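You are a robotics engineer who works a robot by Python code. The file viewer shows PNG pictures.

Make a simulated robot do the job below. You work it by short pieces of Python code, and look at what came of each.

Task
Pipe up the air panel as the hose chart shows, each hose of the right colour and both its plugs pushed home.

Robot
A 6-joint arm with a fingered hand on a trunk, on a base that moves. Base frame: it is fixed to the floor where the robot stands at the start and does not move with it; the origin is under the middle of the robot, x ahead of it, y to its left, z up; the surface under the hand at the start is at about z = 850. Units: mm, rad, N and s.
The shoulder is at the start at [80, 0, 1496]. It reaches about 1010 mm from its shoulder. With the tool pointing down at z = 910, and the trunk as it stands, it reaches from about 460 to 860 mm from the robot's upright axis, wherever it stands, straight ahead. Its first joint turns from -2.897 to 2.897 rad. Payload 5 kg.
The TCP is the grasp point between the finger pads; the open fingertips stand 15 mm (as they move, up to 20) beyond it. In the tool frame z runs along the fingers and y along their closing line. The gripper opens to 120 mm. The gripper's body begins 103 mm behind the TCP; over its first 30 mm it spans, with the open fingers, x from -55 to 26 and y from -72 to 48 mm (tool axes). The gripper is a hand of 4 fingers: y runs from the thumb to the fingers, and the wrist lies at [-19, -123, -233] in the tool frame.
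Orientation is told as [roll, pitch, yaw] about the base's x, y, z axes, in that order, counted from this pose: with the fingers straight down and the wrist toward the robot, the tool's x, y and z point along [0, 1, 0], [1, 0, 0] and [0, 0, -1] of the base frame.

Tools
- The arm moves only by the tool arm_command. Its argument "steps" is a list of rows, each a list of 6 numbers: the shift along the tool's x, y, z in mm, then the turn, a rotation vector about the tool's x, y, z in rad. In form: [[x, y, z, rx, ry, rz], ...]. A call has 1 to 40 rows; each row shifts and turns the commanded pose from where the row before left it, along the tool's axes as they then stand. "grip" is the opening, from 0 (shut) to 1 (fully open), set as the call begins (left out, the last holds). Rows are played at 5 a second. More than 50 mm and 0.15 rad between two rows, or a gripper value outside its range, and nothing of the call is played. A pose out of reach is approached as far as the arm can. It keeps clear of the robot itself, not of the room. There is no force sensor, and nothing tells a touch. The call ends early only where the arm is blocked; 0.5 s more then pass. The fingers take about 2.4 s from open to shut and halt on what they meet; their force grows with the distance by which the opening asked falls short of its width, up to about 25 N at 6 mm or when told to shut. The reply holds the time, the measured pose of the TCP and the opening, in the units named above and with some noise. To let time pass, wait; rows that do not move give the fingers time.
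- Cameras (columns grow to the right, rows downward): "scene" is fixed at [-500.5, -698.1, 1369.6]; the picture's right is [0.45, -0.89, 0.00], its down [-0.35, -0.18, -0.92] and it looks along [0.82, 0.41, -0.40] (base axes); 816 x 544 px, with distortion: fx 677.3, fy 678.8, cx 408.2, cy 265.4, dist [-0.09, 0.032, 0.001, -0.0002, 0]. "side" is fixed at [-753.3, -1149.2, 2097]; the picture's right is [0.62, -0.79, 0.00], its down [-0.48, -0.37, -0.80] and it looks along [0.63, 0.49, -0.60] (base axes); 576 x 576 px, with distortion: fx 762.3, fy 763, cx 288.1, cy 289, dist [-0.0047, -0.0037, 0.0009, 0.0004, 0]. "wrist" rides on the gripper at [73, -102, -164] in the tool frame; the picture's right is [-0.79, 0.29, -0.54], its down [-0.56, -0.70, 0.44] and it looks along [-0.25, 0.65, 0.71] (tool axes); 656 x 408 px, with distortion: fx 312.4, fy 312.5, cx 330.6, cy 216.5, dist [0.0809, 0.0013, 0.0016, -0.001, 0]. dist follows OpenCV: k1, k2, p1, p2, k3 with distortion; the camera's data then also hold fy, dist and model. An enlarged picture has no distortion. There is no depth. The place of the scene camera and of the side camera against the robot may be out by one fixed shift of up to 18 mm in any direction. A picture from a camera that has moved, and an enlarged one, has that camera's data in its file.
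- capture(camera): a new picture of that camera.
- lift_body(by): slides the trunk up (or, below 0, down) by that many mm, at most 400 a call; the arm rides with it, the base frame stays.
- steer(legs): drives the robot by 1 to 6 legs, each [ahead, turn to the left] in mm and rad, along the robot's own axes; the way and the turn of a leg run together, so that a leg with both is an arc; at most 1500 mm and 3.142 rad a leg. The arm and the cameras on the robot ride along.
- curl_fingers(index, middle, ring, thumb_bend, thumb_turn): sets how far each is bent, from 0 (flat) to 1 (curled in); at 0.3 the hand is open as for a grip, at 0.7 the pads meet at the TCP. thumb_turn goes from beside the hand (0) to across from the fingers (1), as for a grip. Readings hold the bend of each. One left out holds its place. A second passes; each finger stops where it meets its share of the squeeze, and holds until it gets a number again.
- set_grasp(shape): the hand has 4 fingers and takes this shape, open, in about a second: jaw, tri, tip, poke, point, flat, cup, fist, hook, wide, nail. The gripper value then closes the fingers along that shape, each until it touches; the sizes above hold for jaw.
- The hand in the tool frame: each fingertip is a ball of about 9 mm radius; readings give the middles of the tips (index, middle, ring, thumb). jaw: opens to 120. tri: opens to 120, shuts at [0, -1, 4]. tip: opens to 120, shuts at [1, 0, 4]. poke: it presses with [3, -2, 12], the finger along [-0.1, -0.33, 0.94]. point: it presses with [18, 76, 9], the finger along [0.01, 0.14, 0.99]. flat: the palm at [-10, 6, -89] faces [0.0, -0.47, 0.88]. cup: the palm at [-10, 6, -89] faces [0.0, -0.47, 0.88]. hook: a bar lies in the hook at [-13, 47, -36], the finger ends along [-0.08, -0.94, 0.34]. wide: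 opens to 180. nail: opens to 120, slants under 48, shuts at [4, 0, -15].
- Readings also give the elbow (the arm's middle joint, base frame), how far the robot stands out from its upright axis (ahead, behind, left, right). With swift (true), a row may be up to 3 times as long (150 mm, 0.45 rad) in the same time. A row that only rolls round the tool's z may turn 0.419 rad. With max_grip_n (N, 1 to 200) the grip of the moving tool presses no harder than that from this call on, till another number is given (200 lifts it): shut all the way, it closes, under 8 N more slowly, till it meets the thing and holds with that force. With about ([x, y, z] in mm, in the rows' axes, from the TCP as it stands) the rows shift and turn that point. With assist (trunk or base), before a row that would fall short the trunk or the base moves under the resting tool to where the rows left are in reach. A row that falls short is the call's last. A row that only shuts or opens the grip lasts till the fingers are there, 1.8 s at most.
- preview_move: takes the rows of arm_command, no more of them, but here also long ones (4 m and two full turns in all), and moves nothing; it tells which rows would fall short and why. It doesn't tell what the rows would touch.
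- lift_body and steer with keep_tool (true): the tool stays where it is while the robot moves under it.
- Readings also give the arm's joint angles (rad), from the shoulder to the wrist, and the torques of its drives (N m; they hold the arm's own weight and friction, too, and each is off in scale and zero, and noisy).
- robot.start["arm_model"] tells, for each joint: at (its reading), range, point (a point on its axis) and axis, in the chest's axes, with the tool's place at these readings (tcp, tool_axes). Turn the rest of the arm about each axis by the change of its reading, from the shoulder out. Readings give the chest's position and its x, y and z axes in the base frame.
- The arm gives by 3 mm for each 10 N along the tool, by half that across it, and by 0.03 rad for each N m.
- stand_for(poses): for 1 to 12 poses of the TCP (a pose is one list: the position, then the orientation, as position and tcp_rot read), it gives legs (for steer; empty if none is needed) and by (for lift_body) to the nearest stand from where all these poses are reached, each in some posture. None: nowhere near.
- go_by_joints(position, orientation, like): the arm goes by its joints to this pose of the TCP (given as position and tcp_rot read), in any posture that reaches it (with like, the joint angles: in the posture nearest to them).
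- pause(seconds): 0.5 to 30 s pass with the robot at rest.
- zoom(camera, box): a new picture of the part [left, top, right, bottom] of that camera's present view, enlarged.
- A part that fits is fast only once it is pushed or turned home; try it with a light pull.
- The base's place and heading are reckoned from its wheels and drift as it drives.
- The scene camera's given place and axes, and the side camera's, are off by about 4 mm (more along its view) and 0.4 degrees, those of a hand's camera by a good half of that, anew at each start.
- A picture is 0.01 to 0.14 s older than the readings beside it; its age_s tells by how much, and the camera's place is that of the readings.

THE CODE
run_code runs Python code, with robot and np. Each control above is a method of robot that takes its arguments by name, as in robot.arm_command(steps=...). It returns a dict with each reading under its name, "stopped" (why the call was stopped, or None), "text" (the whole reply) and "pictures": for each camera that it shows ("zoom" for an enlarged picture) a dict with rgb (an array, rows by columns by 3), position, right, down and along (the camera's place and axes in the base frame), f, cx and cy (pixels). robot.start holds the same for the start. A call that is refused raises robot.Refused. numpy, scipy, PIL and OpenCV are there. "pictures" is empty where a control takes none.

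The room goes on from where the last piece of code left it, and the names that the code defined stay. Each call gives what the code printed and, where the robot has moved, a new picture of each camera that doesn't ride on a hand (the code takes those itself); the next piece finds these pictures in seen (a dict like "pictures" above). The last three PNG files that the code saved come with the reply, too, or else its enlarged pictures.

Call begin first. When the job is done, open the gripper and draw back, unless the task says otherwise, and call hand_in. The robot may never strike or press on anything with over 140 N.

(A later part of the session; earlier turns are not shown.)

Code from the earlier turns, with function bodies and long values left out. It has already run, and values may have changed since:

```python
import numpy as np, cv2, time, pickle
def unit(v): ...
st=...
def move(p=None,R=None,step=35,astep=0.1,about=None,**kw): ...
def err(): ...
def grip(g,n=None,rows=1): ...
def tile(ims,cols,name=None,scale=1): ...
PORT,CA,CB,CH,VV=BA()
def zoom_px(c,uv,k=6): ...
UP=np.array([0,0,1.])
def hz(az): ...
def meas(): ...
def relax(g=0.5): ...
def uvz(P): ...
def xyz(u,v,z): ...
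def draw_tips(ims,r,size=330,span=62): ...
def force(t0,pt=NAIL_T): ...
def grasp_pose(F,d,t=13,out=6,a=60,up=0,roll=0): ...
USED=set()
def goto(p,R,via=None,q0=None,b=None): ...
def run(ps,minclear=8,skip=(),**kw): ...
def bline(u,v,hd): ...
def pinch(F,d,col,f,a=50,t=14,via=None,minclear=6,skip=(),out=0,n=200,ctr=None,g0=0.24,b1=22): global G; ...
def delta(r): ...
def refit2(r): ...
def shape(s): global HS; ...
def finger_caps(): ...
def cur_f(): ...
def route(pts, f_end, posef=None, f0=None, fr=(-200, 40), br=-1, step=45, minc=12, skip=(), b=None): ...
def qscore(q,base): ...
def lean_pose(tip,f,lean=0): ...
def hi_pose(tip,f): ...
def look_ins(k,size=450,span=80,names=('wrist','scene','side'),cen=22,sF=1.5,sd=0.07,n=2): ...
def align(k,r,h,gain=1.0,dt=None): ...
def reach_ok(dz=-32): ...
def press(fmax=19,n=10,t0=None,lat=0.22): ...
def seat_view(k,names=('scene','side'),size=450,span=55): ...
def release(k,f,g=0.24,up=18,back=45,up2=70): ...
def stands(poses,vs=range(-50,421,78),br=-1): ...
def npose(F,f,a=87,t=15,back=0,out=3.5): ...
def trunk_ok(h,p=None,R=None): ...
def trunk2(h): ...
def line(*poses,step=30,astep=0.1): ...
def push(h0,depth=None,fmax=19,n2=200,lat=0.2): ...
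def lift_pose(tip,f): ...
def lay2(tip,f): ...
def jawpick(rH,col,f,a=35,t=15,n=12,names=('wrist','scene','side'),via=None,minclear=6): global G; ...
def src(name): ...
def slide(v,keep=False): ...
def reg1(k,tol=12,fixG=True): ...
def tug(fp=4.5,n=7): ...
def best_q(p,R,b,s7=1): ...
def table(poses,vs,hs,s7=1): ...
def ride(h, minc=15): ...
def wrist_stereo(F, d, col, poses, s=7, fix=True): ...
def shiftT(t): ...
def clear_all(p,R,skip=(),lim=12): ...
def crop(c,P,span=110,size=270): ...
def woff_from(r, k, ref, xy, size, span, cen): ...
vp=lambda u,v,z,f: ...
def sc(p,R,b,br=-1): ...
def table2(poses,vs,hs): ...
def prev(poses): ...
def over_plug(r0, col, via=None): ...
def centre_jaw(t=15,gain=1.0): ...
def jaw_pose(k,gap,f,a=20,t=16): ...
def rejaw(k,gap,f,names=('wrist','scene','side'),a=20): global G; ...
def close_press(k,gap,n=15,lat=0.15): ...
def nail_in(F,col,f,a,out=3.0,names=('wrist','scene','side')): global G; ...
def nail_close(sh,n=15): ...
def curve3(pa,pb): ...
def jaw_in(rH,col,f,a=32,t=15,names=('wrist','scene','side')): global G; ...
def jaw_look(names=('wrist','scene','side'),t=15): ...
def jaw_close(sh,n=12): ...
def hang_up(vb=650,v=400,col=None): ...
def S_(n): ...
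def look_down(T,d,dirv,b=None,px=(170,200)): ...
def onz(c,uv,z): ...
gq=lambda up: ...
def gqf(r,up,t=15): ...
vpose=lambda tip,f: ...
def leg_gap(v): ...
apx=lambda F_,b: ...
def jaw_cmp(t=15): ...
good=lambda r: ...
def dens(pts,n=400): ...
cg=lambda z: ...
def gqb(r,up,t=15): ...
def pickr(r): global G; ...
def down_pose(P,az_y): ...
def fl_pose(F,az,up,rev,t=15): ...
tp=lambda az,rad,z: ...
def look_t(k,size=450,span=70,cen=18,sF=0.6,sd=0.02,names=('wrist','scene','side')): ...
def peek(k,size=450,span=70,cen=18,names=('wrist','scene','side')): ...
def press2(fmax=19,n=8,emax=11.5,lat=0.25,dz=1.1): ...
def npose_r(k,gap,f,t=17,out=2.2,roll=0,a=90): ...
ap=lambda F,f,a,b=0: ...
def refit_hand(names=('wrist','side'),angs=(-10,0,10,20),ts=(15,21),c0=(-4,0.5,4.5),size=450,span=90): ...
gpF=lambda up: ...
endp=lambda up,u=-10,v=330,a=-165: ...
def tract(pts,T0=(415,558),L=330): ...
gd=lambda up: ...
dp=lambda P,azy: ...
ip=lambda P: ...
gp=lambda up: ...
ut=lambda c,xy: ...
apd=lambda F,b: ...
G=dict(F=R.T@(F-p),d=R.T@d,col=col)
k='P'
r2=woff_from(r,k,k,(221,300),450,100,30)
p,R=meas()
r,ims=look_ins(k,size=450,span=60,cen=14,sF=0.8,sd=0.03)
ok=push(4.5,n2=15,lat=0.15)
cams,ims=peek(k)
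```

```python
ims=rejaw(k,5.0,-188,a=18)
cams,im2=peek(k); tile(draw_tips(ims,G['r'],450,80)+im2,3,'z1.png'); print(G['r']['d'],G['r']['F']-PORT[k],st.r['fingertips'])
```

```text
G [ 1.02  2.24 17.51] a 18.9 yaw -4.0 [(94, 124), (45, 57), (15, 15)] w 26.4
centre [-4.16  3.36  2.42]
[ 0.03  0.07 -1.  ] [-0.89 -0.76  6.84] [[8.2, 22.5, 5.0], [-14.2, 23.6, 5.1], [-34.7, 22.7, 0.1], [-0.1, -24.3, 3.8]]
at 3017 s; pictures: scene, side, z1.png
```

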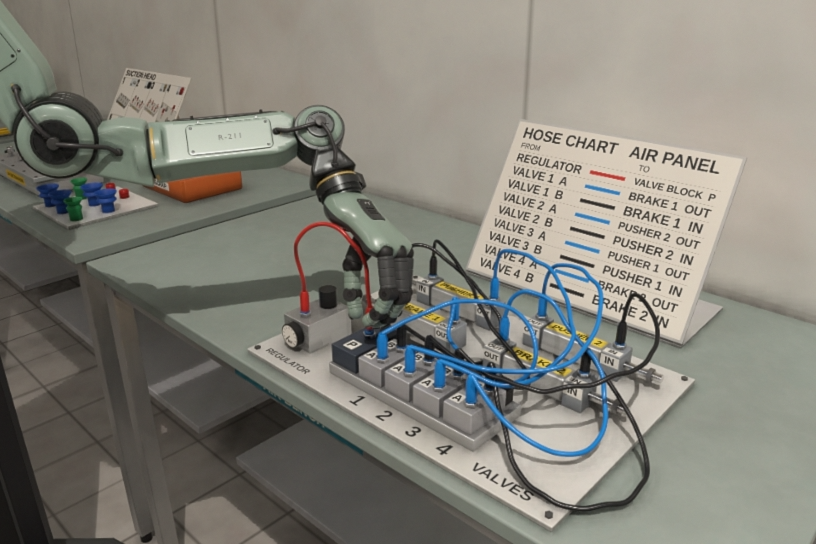

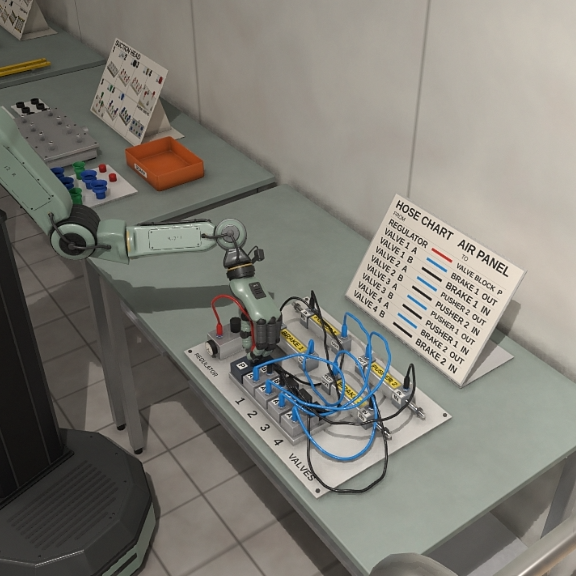

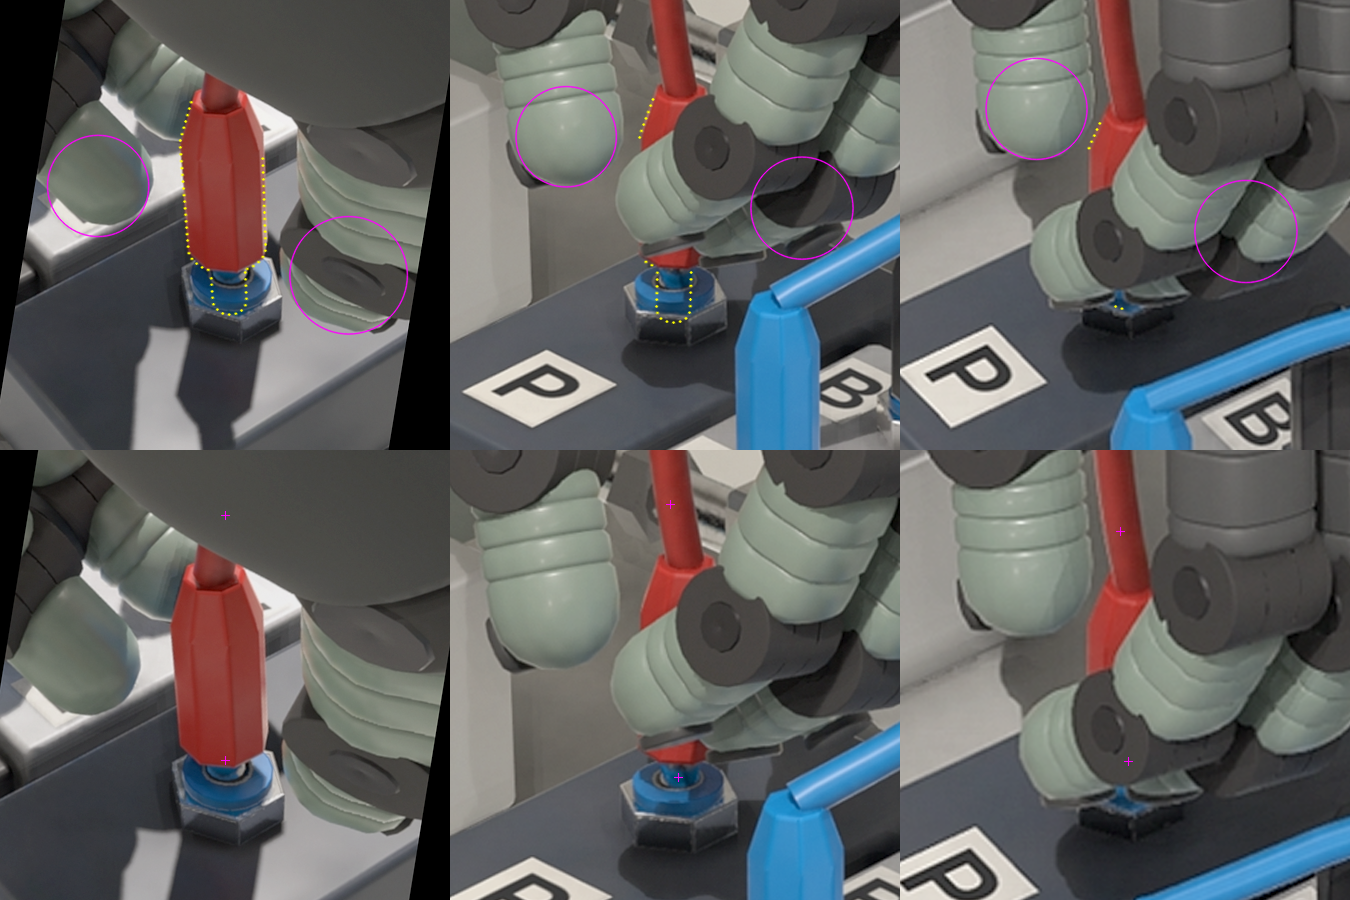

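```python
p,R=meas(); Cw=p+R@np.array([-3.9,1.9,2.4]); tgt=np.array([-1.0,0.3,4.5])
for i in range(4):
    p,R=meas(); c=R.T@(Cw-p); print(c)
    if np.linalg.norm(c-tgt)<0.8: break
    move(st.p+R@(c-tgt)*0.8,step=4)
p,R=meas(); c=R.T@(Cw-p); G['F']=c+16*(R.T@(-UP)); 
ims=jaw_look(t=16); print('face-based centre',G['F']-16*(R.T@(-UP))); ims+=jaw_look(names=('wrist',),t=16); print('face-based centre',G['F']-16*(R.T@(-UP)))
tile(ims,4,'z1.png')
```

```text
[-3.9  1.9  2.4]
[ 0.22 -0.66  5.07]
[-1.83  0.3   4.89]
[-1.86  0.33  5.11]
G [ 6.07  0.32 15.82] a 18.6 yaw -3.1 [(131, 138), (29, 45), (8, 9)] w 26.4
centre [0.98 1.19 0.67]
face-based centre [1.18 0.32 0.58]
G [ 6.03  0.41 15.96] a 18.4 yaw -3.1 [(129, 138)] w 26.4
centre [0.98 1.27 0.8 ]
face-based centre [1.13 0.41 0.73]
at 3019 s; pictures: scene, side, z1.png
```

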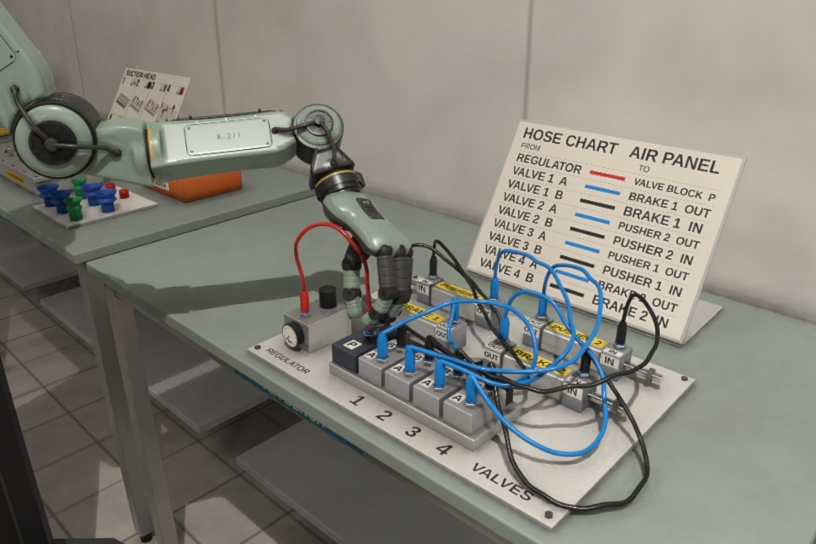

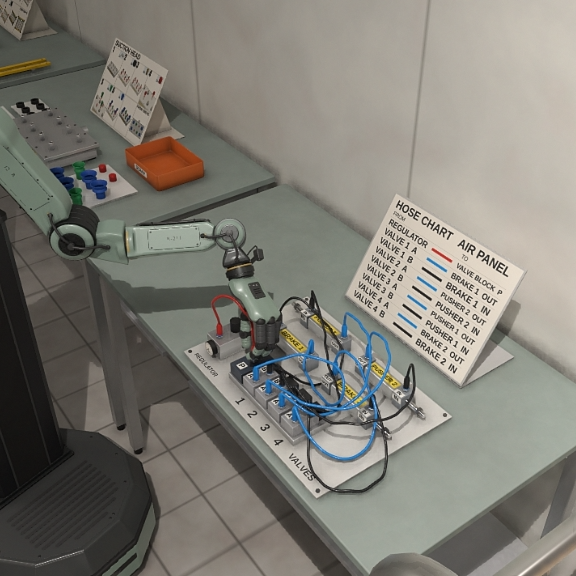

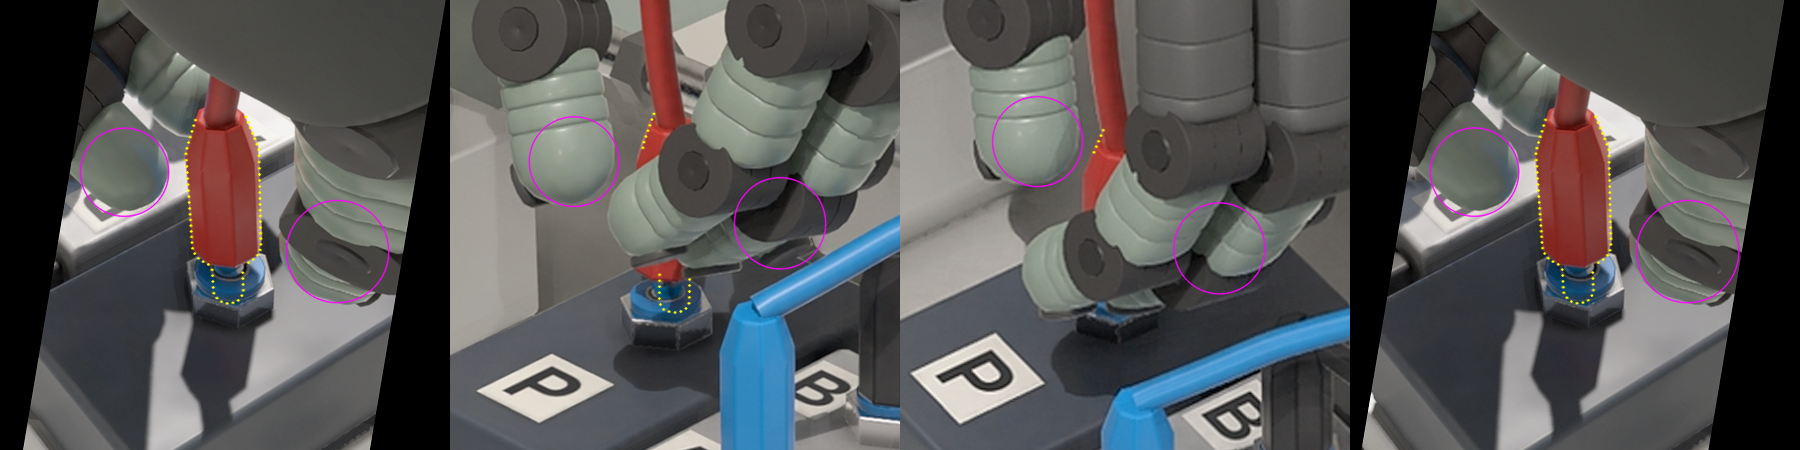

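```python
sh=np.array([2.0,0.9,-3.3]); move(st.p+st.R@sh,step=5); G['F']=np.array([1.1,1.5,1.7])-sh+16*unit(G['d'])
ims=jaw_look(t=16); print('face-based centre',G['F']-16*(meas()[1].T@(-UP)),err())
tile(ims,3,'z1.png')
```

```text
G [ 4.68  1.42 18.03] a 18.9 yaw -2.8 [(118, 138), (33, 51), (0, 0)] w 26.4
centre [-0.49  2.19  2.91]
face-based centre [-0.21  1.42  2.8 ] [-0.52  0.72  0.88 -0.64 -1.95  1.66]
at 3019 s; pictures: scene, side, z1.png
```

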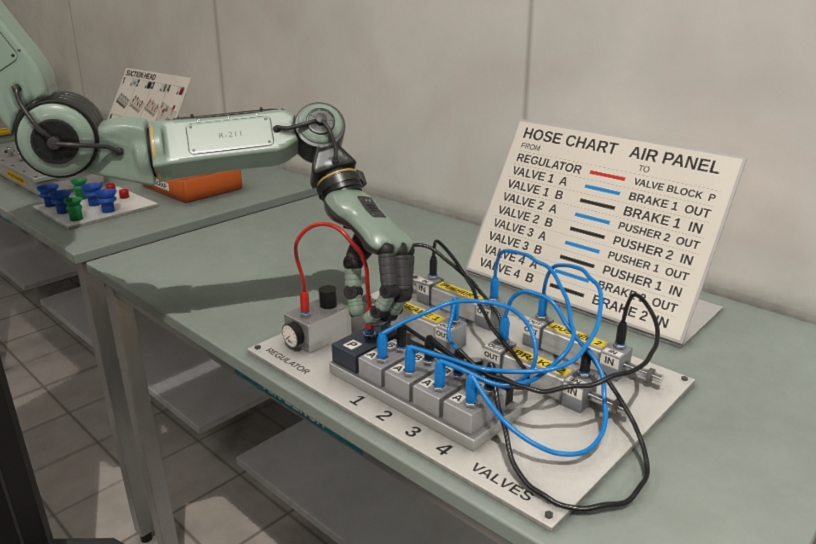

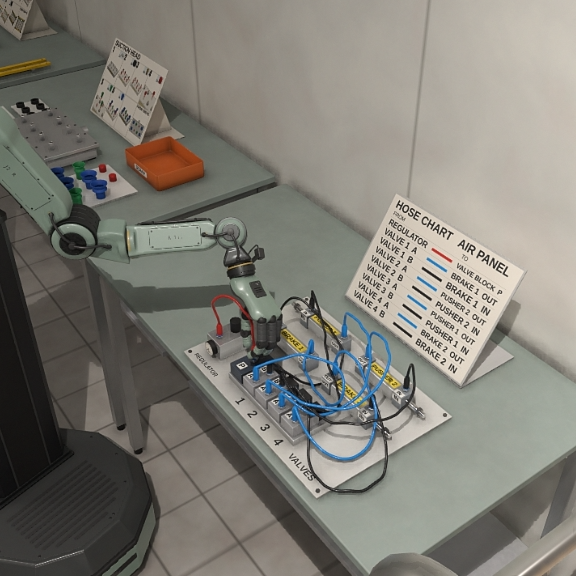

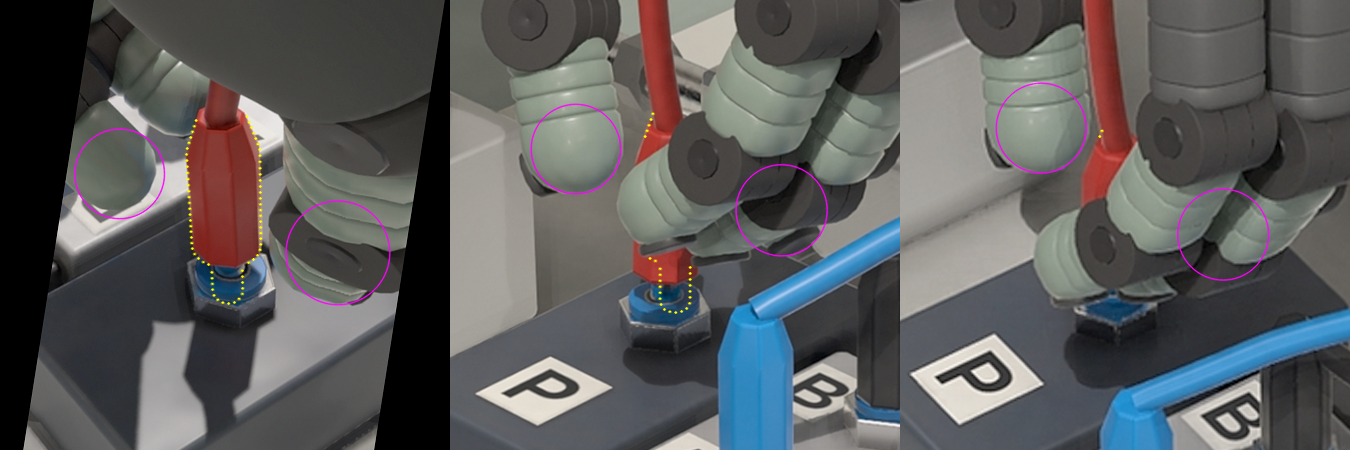

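```python
close_press(k,5.5)
cams,ims=peek(k); tile(ims,3,'z1.png')
```

```text
[ 0.26 -0.16  0.07] [[6.2, 10.8, 5.4], [-14.8, 9.7, 4.2], [-35.3, 4.4, 1.2], [0.4, -11.4, 3.1]]
[(1.1, 2.0, -0.2, 0.2), (1.8, 3.4, 0.3, -0.6), (2.1, 4.1, 0.9, 0.8), (3.1, 6.6, 0.4, 0.2), (3.4, 8.7, 0.7, 1.0), (4.1, 9.0, 0.4, 0.9), (4.3, 10.9, 0.3, 1.7), (4.8, 12.1, 0.2, 1.7), (4.6, 13.6, 0.3, 2.4), (5.9, 13.8, 0.2, 2.4), (6.6, 16.2, 0.8, 3.2)]
[-0.55 -0.42  8.98 -8.12 -4.95  1.68] [[8.6, 6.8, 4.0], [-16.1, 10.2, 4.9], [-35.3, 4.4, 1.2], [-0.4, -11.2, 3.4]]
at 3030 s; pictures: scene, side, z1.png
```

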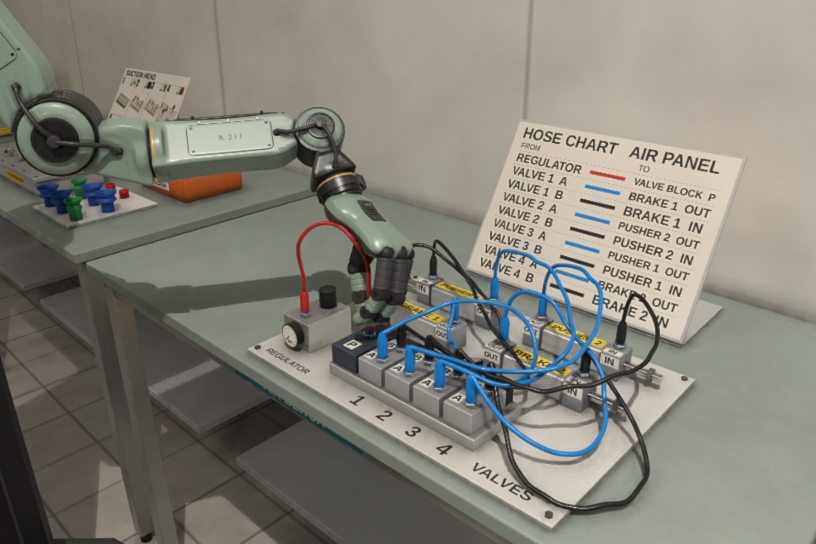

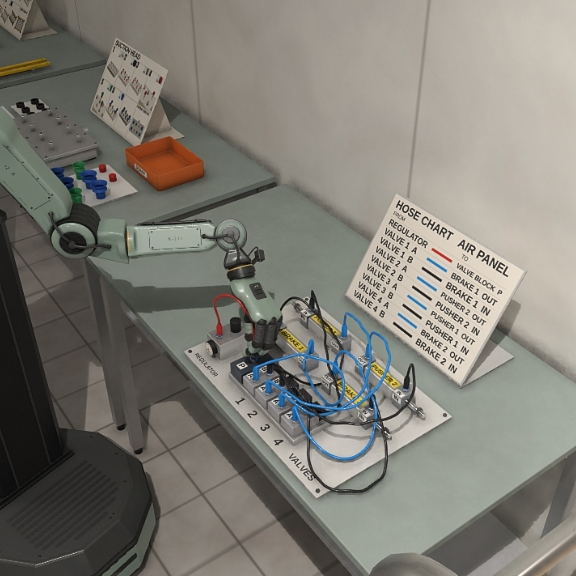

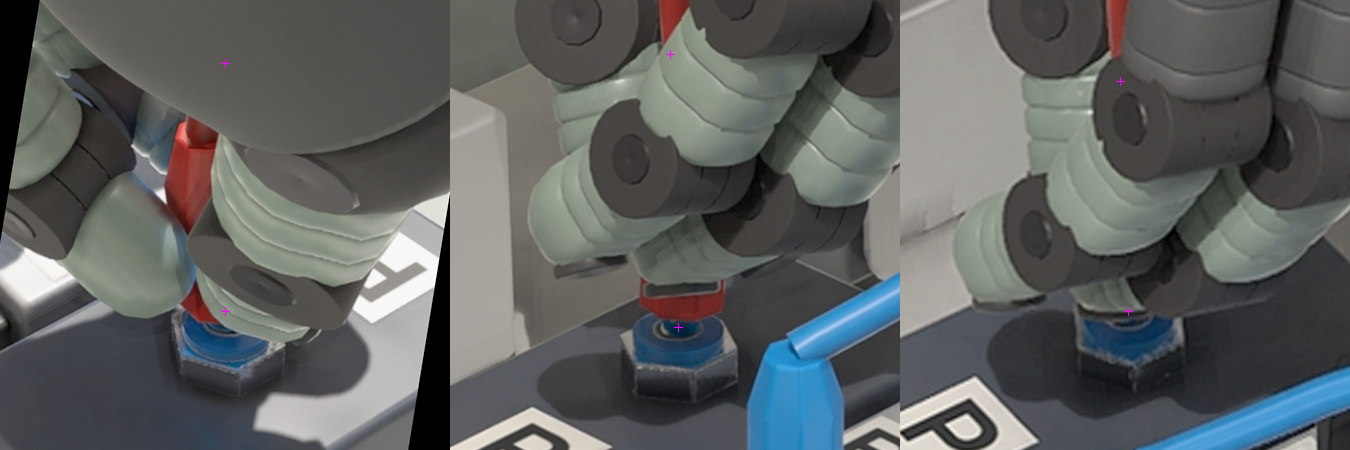

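```python
pt=G['F']-14*unit(G['d'])
for i in range(3):
    f=force(st.t0,pt); print(f)
    if np.linalg.norm(f[:2])<0.9: break
    move(st.p+np.r_[np.clip(f[:2]*0.55,-1.8,1.8),0.3],tol=16)
press2(fmax=19,n=5,emax=11.5,lat=0.4,dz=1.0)
print(st.r['fingertips'],err())
cams,ims=peek(k); tile(ims,3,'z1.png')
```

```text
[ 0.79  3.25 16.24]
[ 0.4   1.44 13.49]
[ 0.41  0.34 11.86]
[(1.0, 13.1, 0.4, 0.9, 8.4), (1.2, 14.1, 0.2, 0.9, 9.2), (1.7, 15.5, 1.2, 1.6, 9.7), (5.8, 11.7, 0.7, 0.8, 6.6), (5.7, 13.0, 0.0, 1.9, 7.7)]
[[8.5, 8.4, 3.2], [-16.1, 10.2, 4.9], [-35.3, 4.4, 1.2], [0.3, -10.8, 2.1]] [  1.18  -1.37   7.68 -10.4    0.41   2.67]
at 3033 s; pictures: scene, side, z1.png
```

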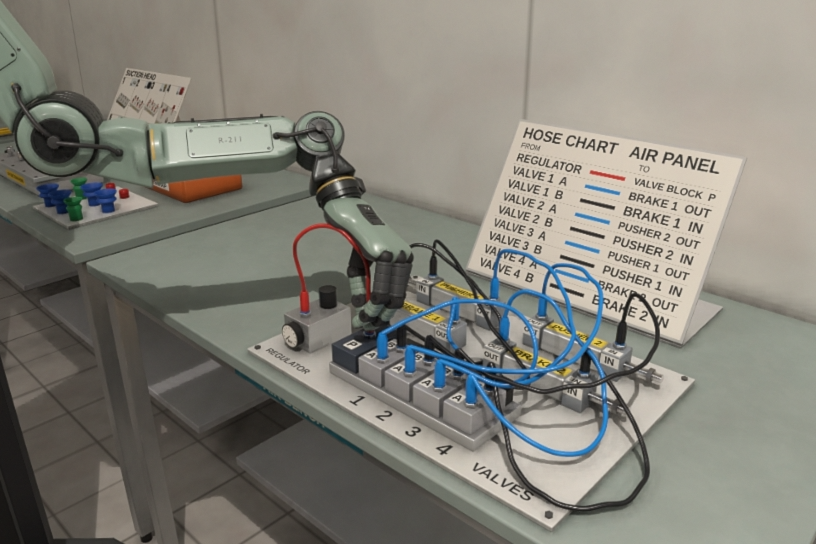

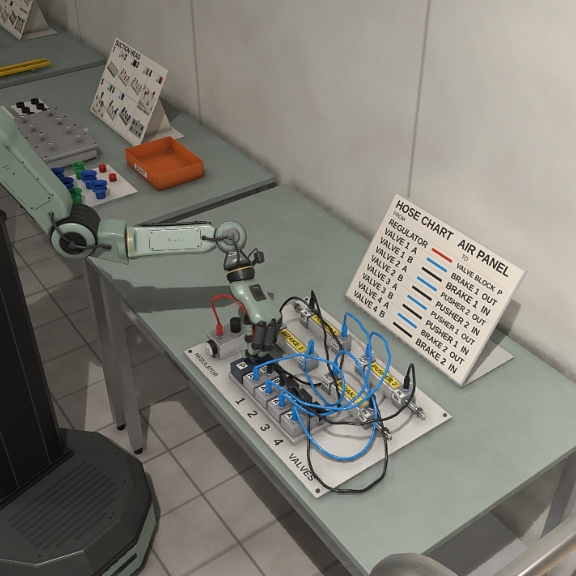

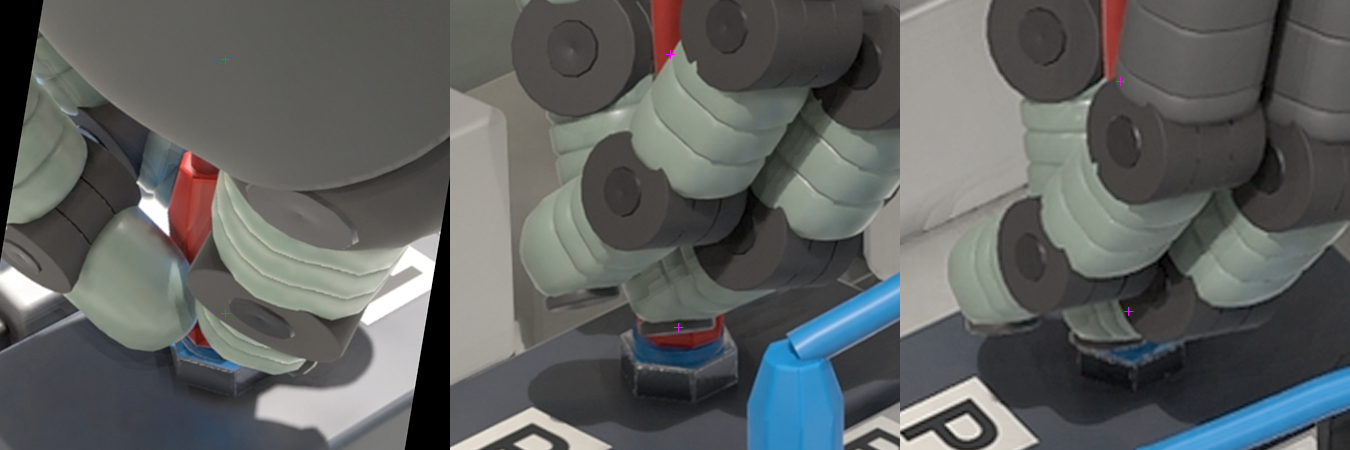

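```python
press2(fmax=15,n=2,emax=10.5,lat=0.3,dz=1.0)
tug()
e=err()[:3]; move(st.p+e*0.8,tol=14); grip(0.24,n=200,rows=5); relax(0.7)
cams,im2=peek(k,span=120); tile(im2,3,'z1.png')
```

```text
[(0.1, 14.1, 0.2, 0.4, 8.6), (0.3, 15.6, 0.0, 0.8, 9.4)]
tug 0.1:4.2 0.3:0.8 0.5:-0.4 0.6:-1.2 1.0:-4.3 1.1:-5.4
at 3039 s; pictures: scene, side, z1.png
```

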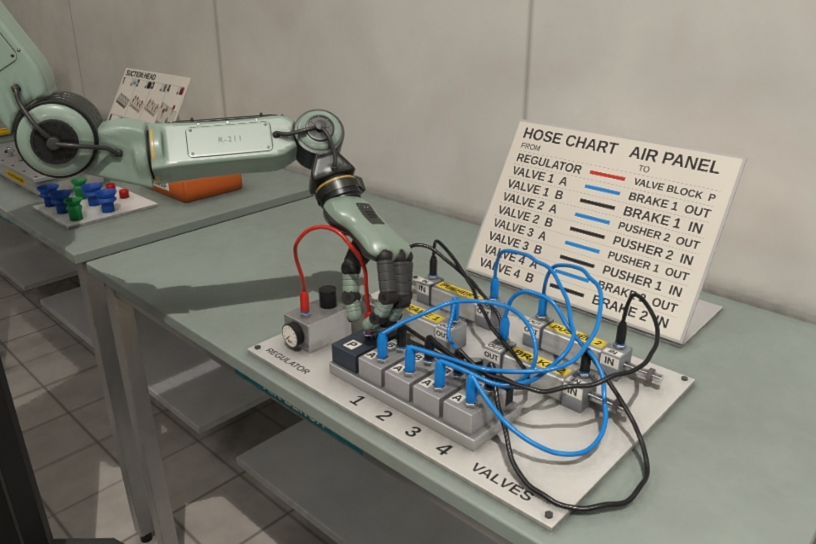

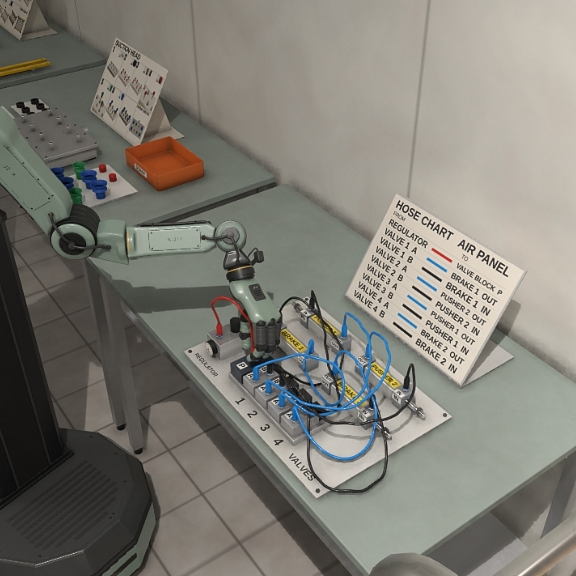

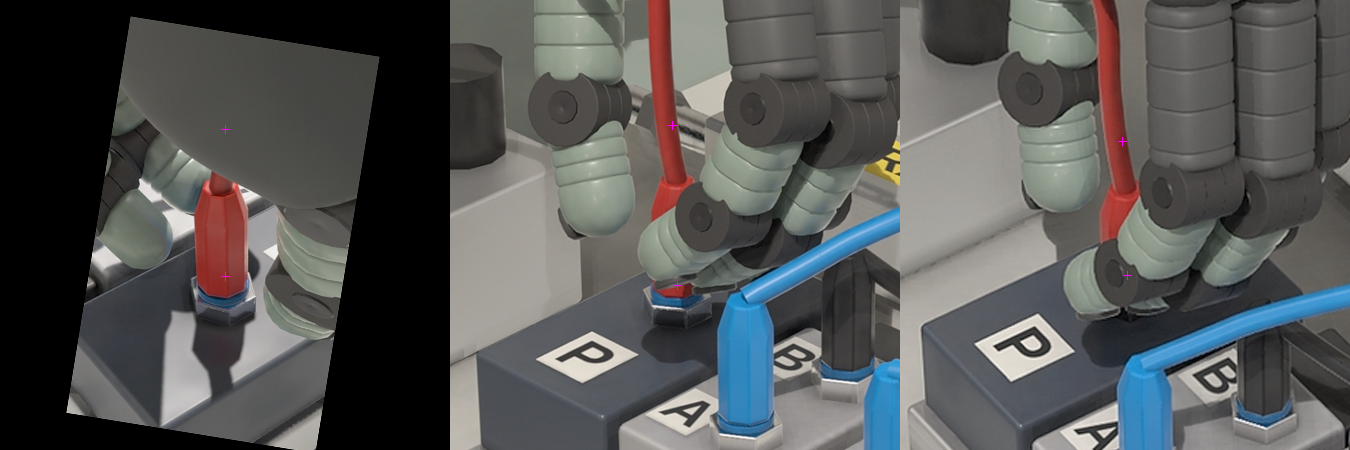

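```python
bk=-hz(-188)
ps=line((st.p+[0,0,20]+bk*6,st.R),(st.p+[0,0,55]+bk*32,st.R),(st.p+[0,0,110]+bk*50,st.R),(st.p+[0,0,220]+bk*55,st.R),step=12)
run(ps,minclear=5,skip=('P',)); USED.add('P')
tile(seat_view('P')+seat_view('REG'),4,'z1.png')
```

```text
{'ok': True, 'n': 21, 'q': array([-0.83,  0.59,  0.  ,  1.52, -0.71, -1.82,  0.54]), 'jump': 0.03, 'clear': (17.3, '1B', 9, 0), 'score': 0.16}
at 3044 s; pictures: scene, side, z1.png
```

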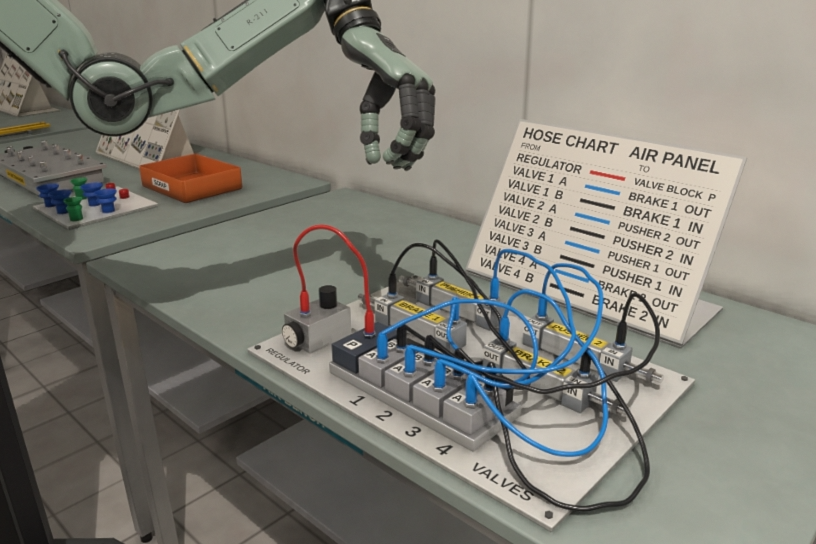

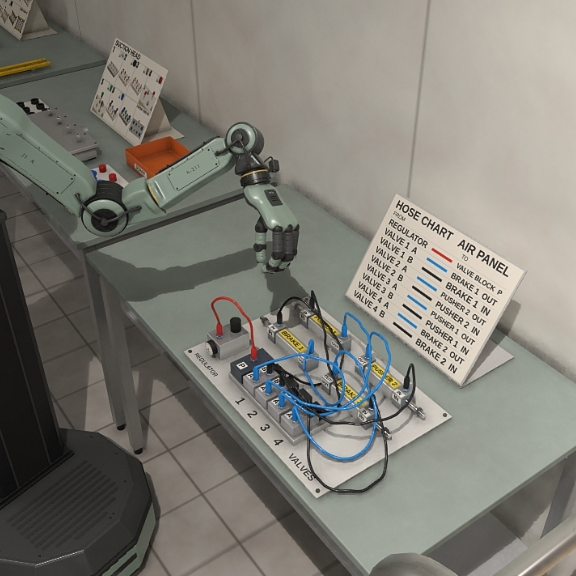

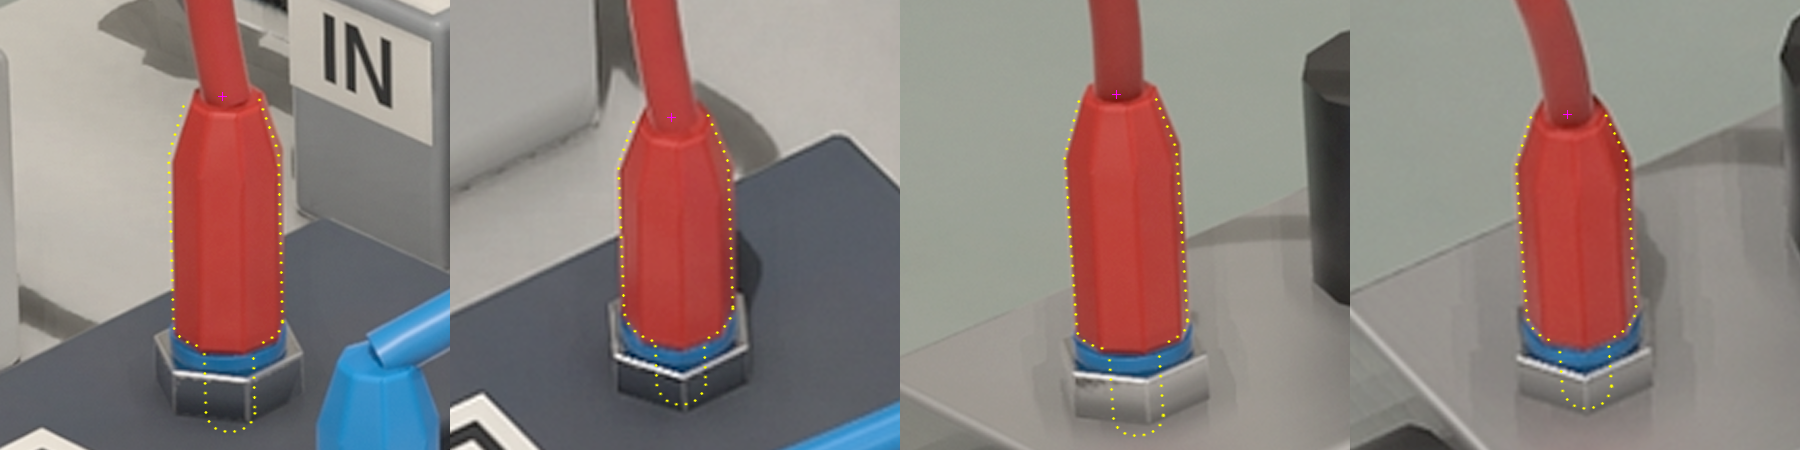

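```python
def lab(im,s):
    im=np.ascontiguousarray(im); cv2.putText(im,s,(5,22),cv2.FONT_HERSHEY_SIMPLEX,0.75,(0,0,0),4); cv2.putText(im,s,(5,22),cv2.FONT_HERSHEY_SIMPLEX,0.75,(255,255,255),2); return im
A=[];B=[]
for kk in ('1A','2A','3A','4A','1B','2B','3B','4B'):
    A+=[lab(i,kk) for i in seat_view(kk,size=400,span=58)]
for kk in ('B1IN','B1OUT','B2IN','B2OUT','P1IN','P1OUT','P2IN','P2OUT'):
    B+=[lab(i,kk) for i in seat_view(kk,size=400,span=58)]
tile(A,4,'z1.png'); tile(B,4,'z2.png')
```

```text
at 3044 s; pictures: z1.png, z2.png
```

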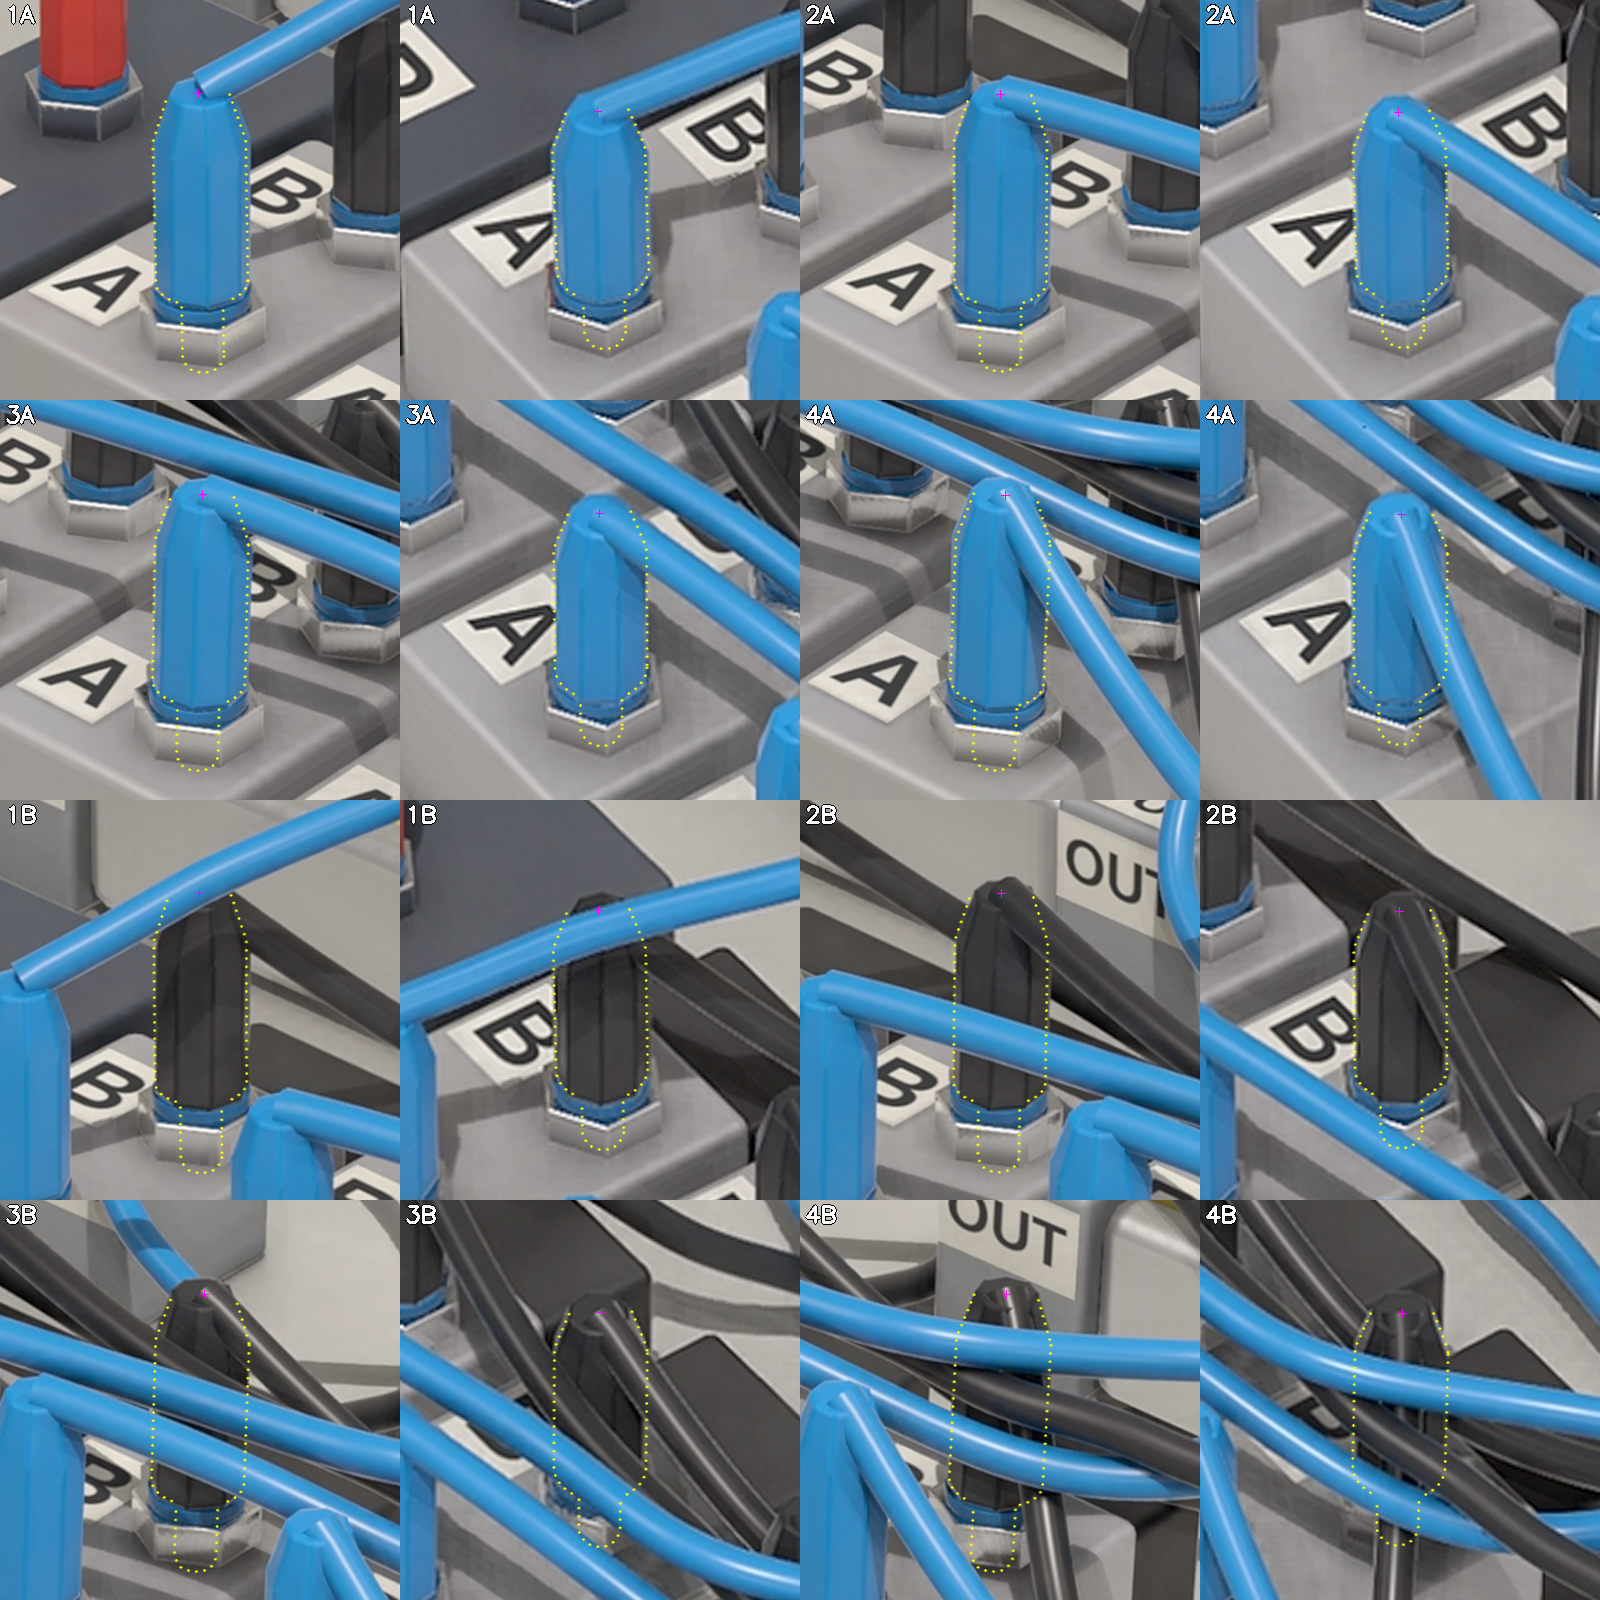

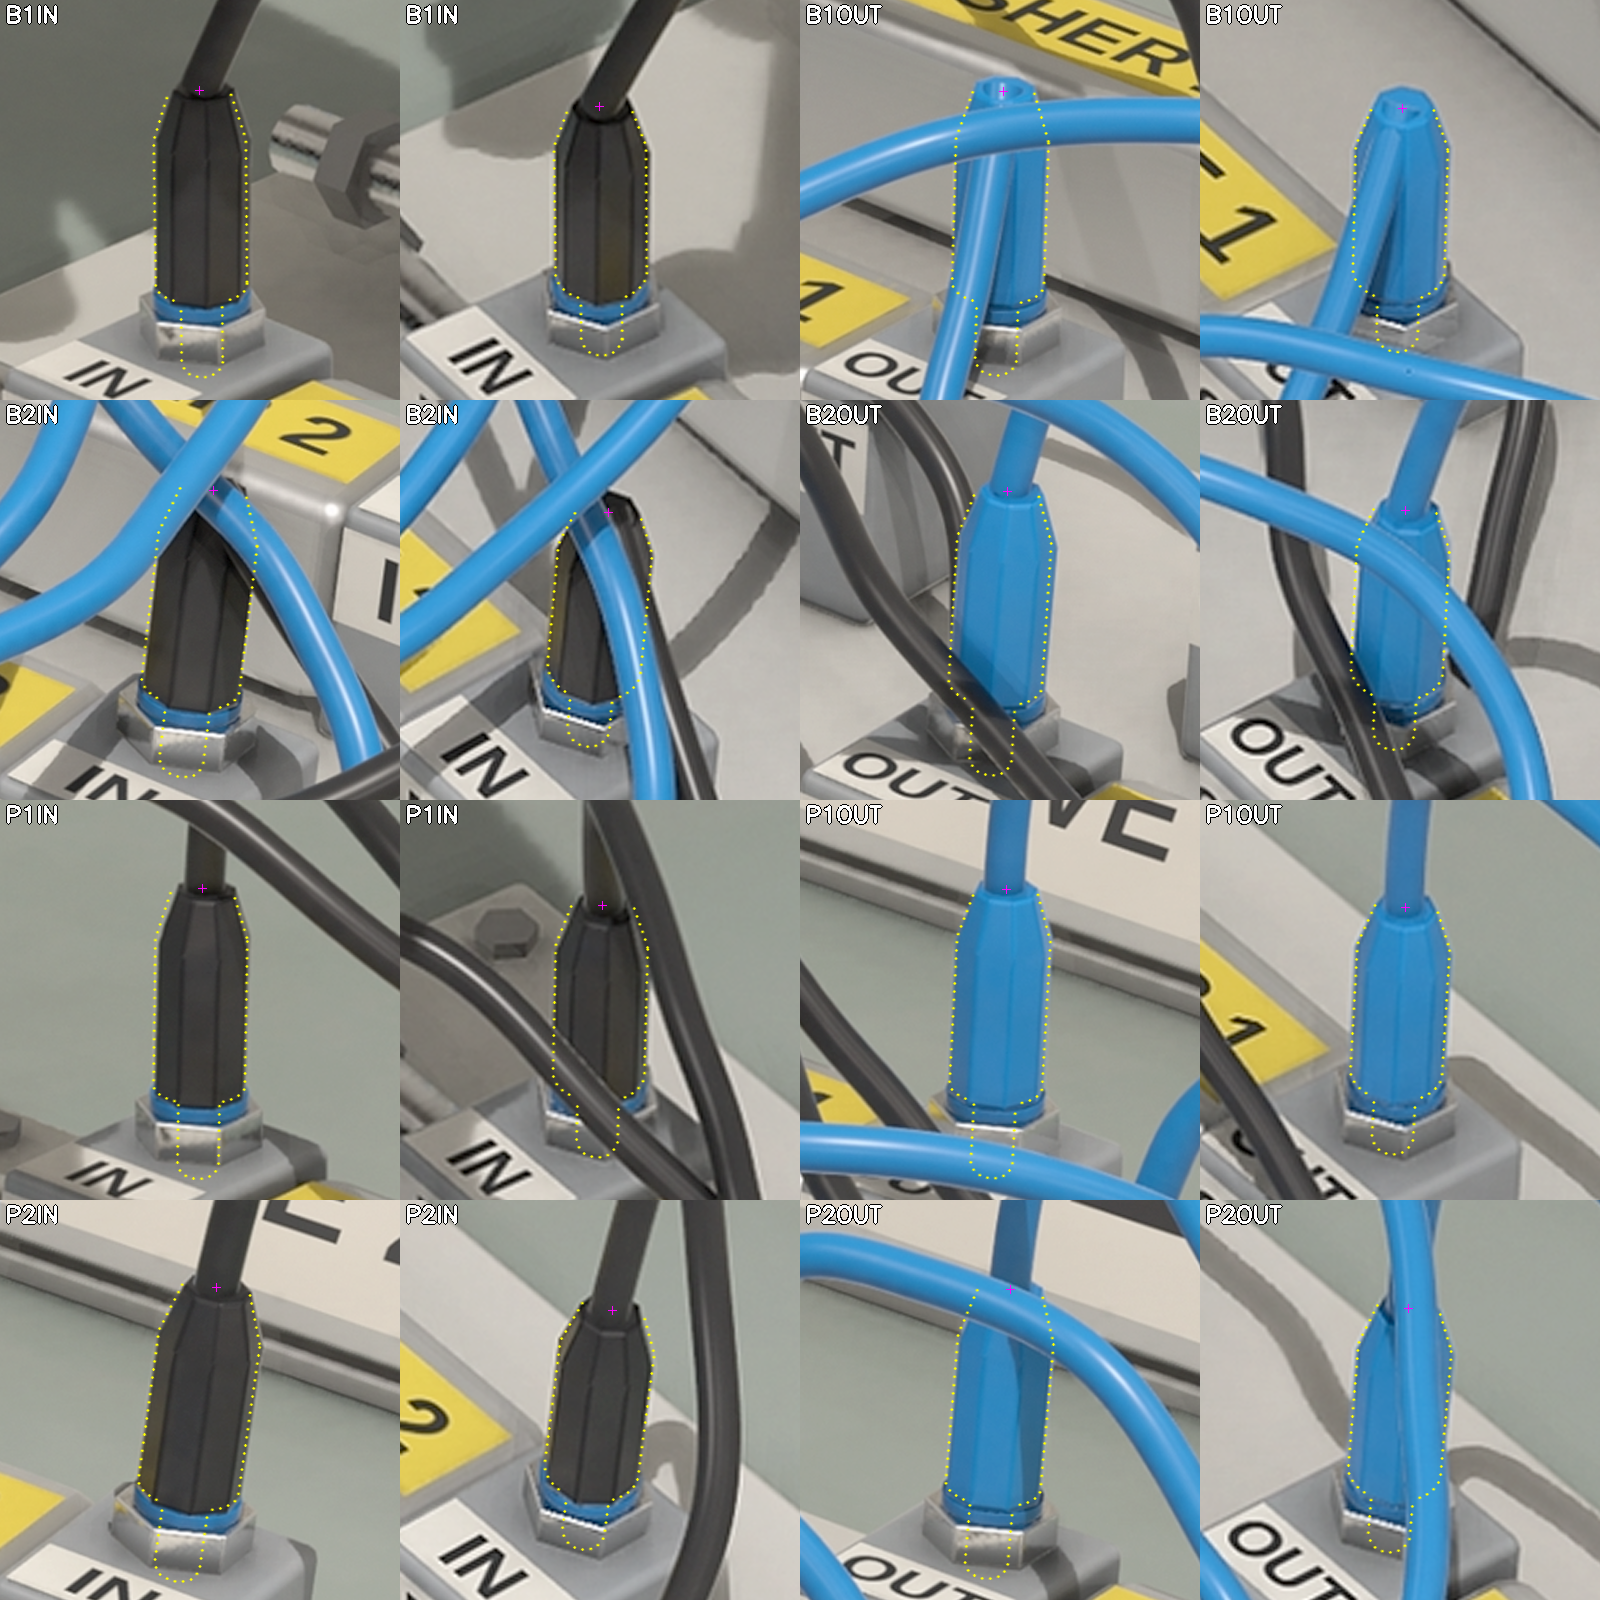

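```python
tg=grasp_pose(xyz(120,480,856.7),hz(73),15,2.9,90,up=300)
ps=goto(*tg); print([tuple(int(x) for x in uvz(p)) for p,R in ps[::3]]); run(ps,minclear=60)
grip(1.0,n=200,rows=10)
robot.pause(seconds=3)
za=zoom_px('scene',(605,230),2.6); zb=zoom_px('scene',(490,370),1.95); zc=zoom_px('side',(315,390),2.5)
s0=robot.start['pictures']['scene']['rgb'][110:350,455:760]
tile([cv2.resize(np.ascontiguousarray(s0),None,fx=2.25,fy=2.25,interpolation=cv2.INTER_CUBIC),za],2,'z1.png'); tile([zb,zc],2,'z2.png')
```

```text
[(101, 91, 1147), (127, 158, 1134), (143, 229, 1128), (149, 302, 1127), (143, 374, 1131), (126, 445, 1141)]
{'ok': True, 'n': 17, 'q': array([-1.24,  0.17,  0.  ,  2.19,  0.04, -1.71, -0.05]), 'jump': 0.04, 'clear': (174.1, 'B1IN', 0, 4), 'score': 0.17}
at 3054 s; pictures: scene, side, z1.png, z2.png
```

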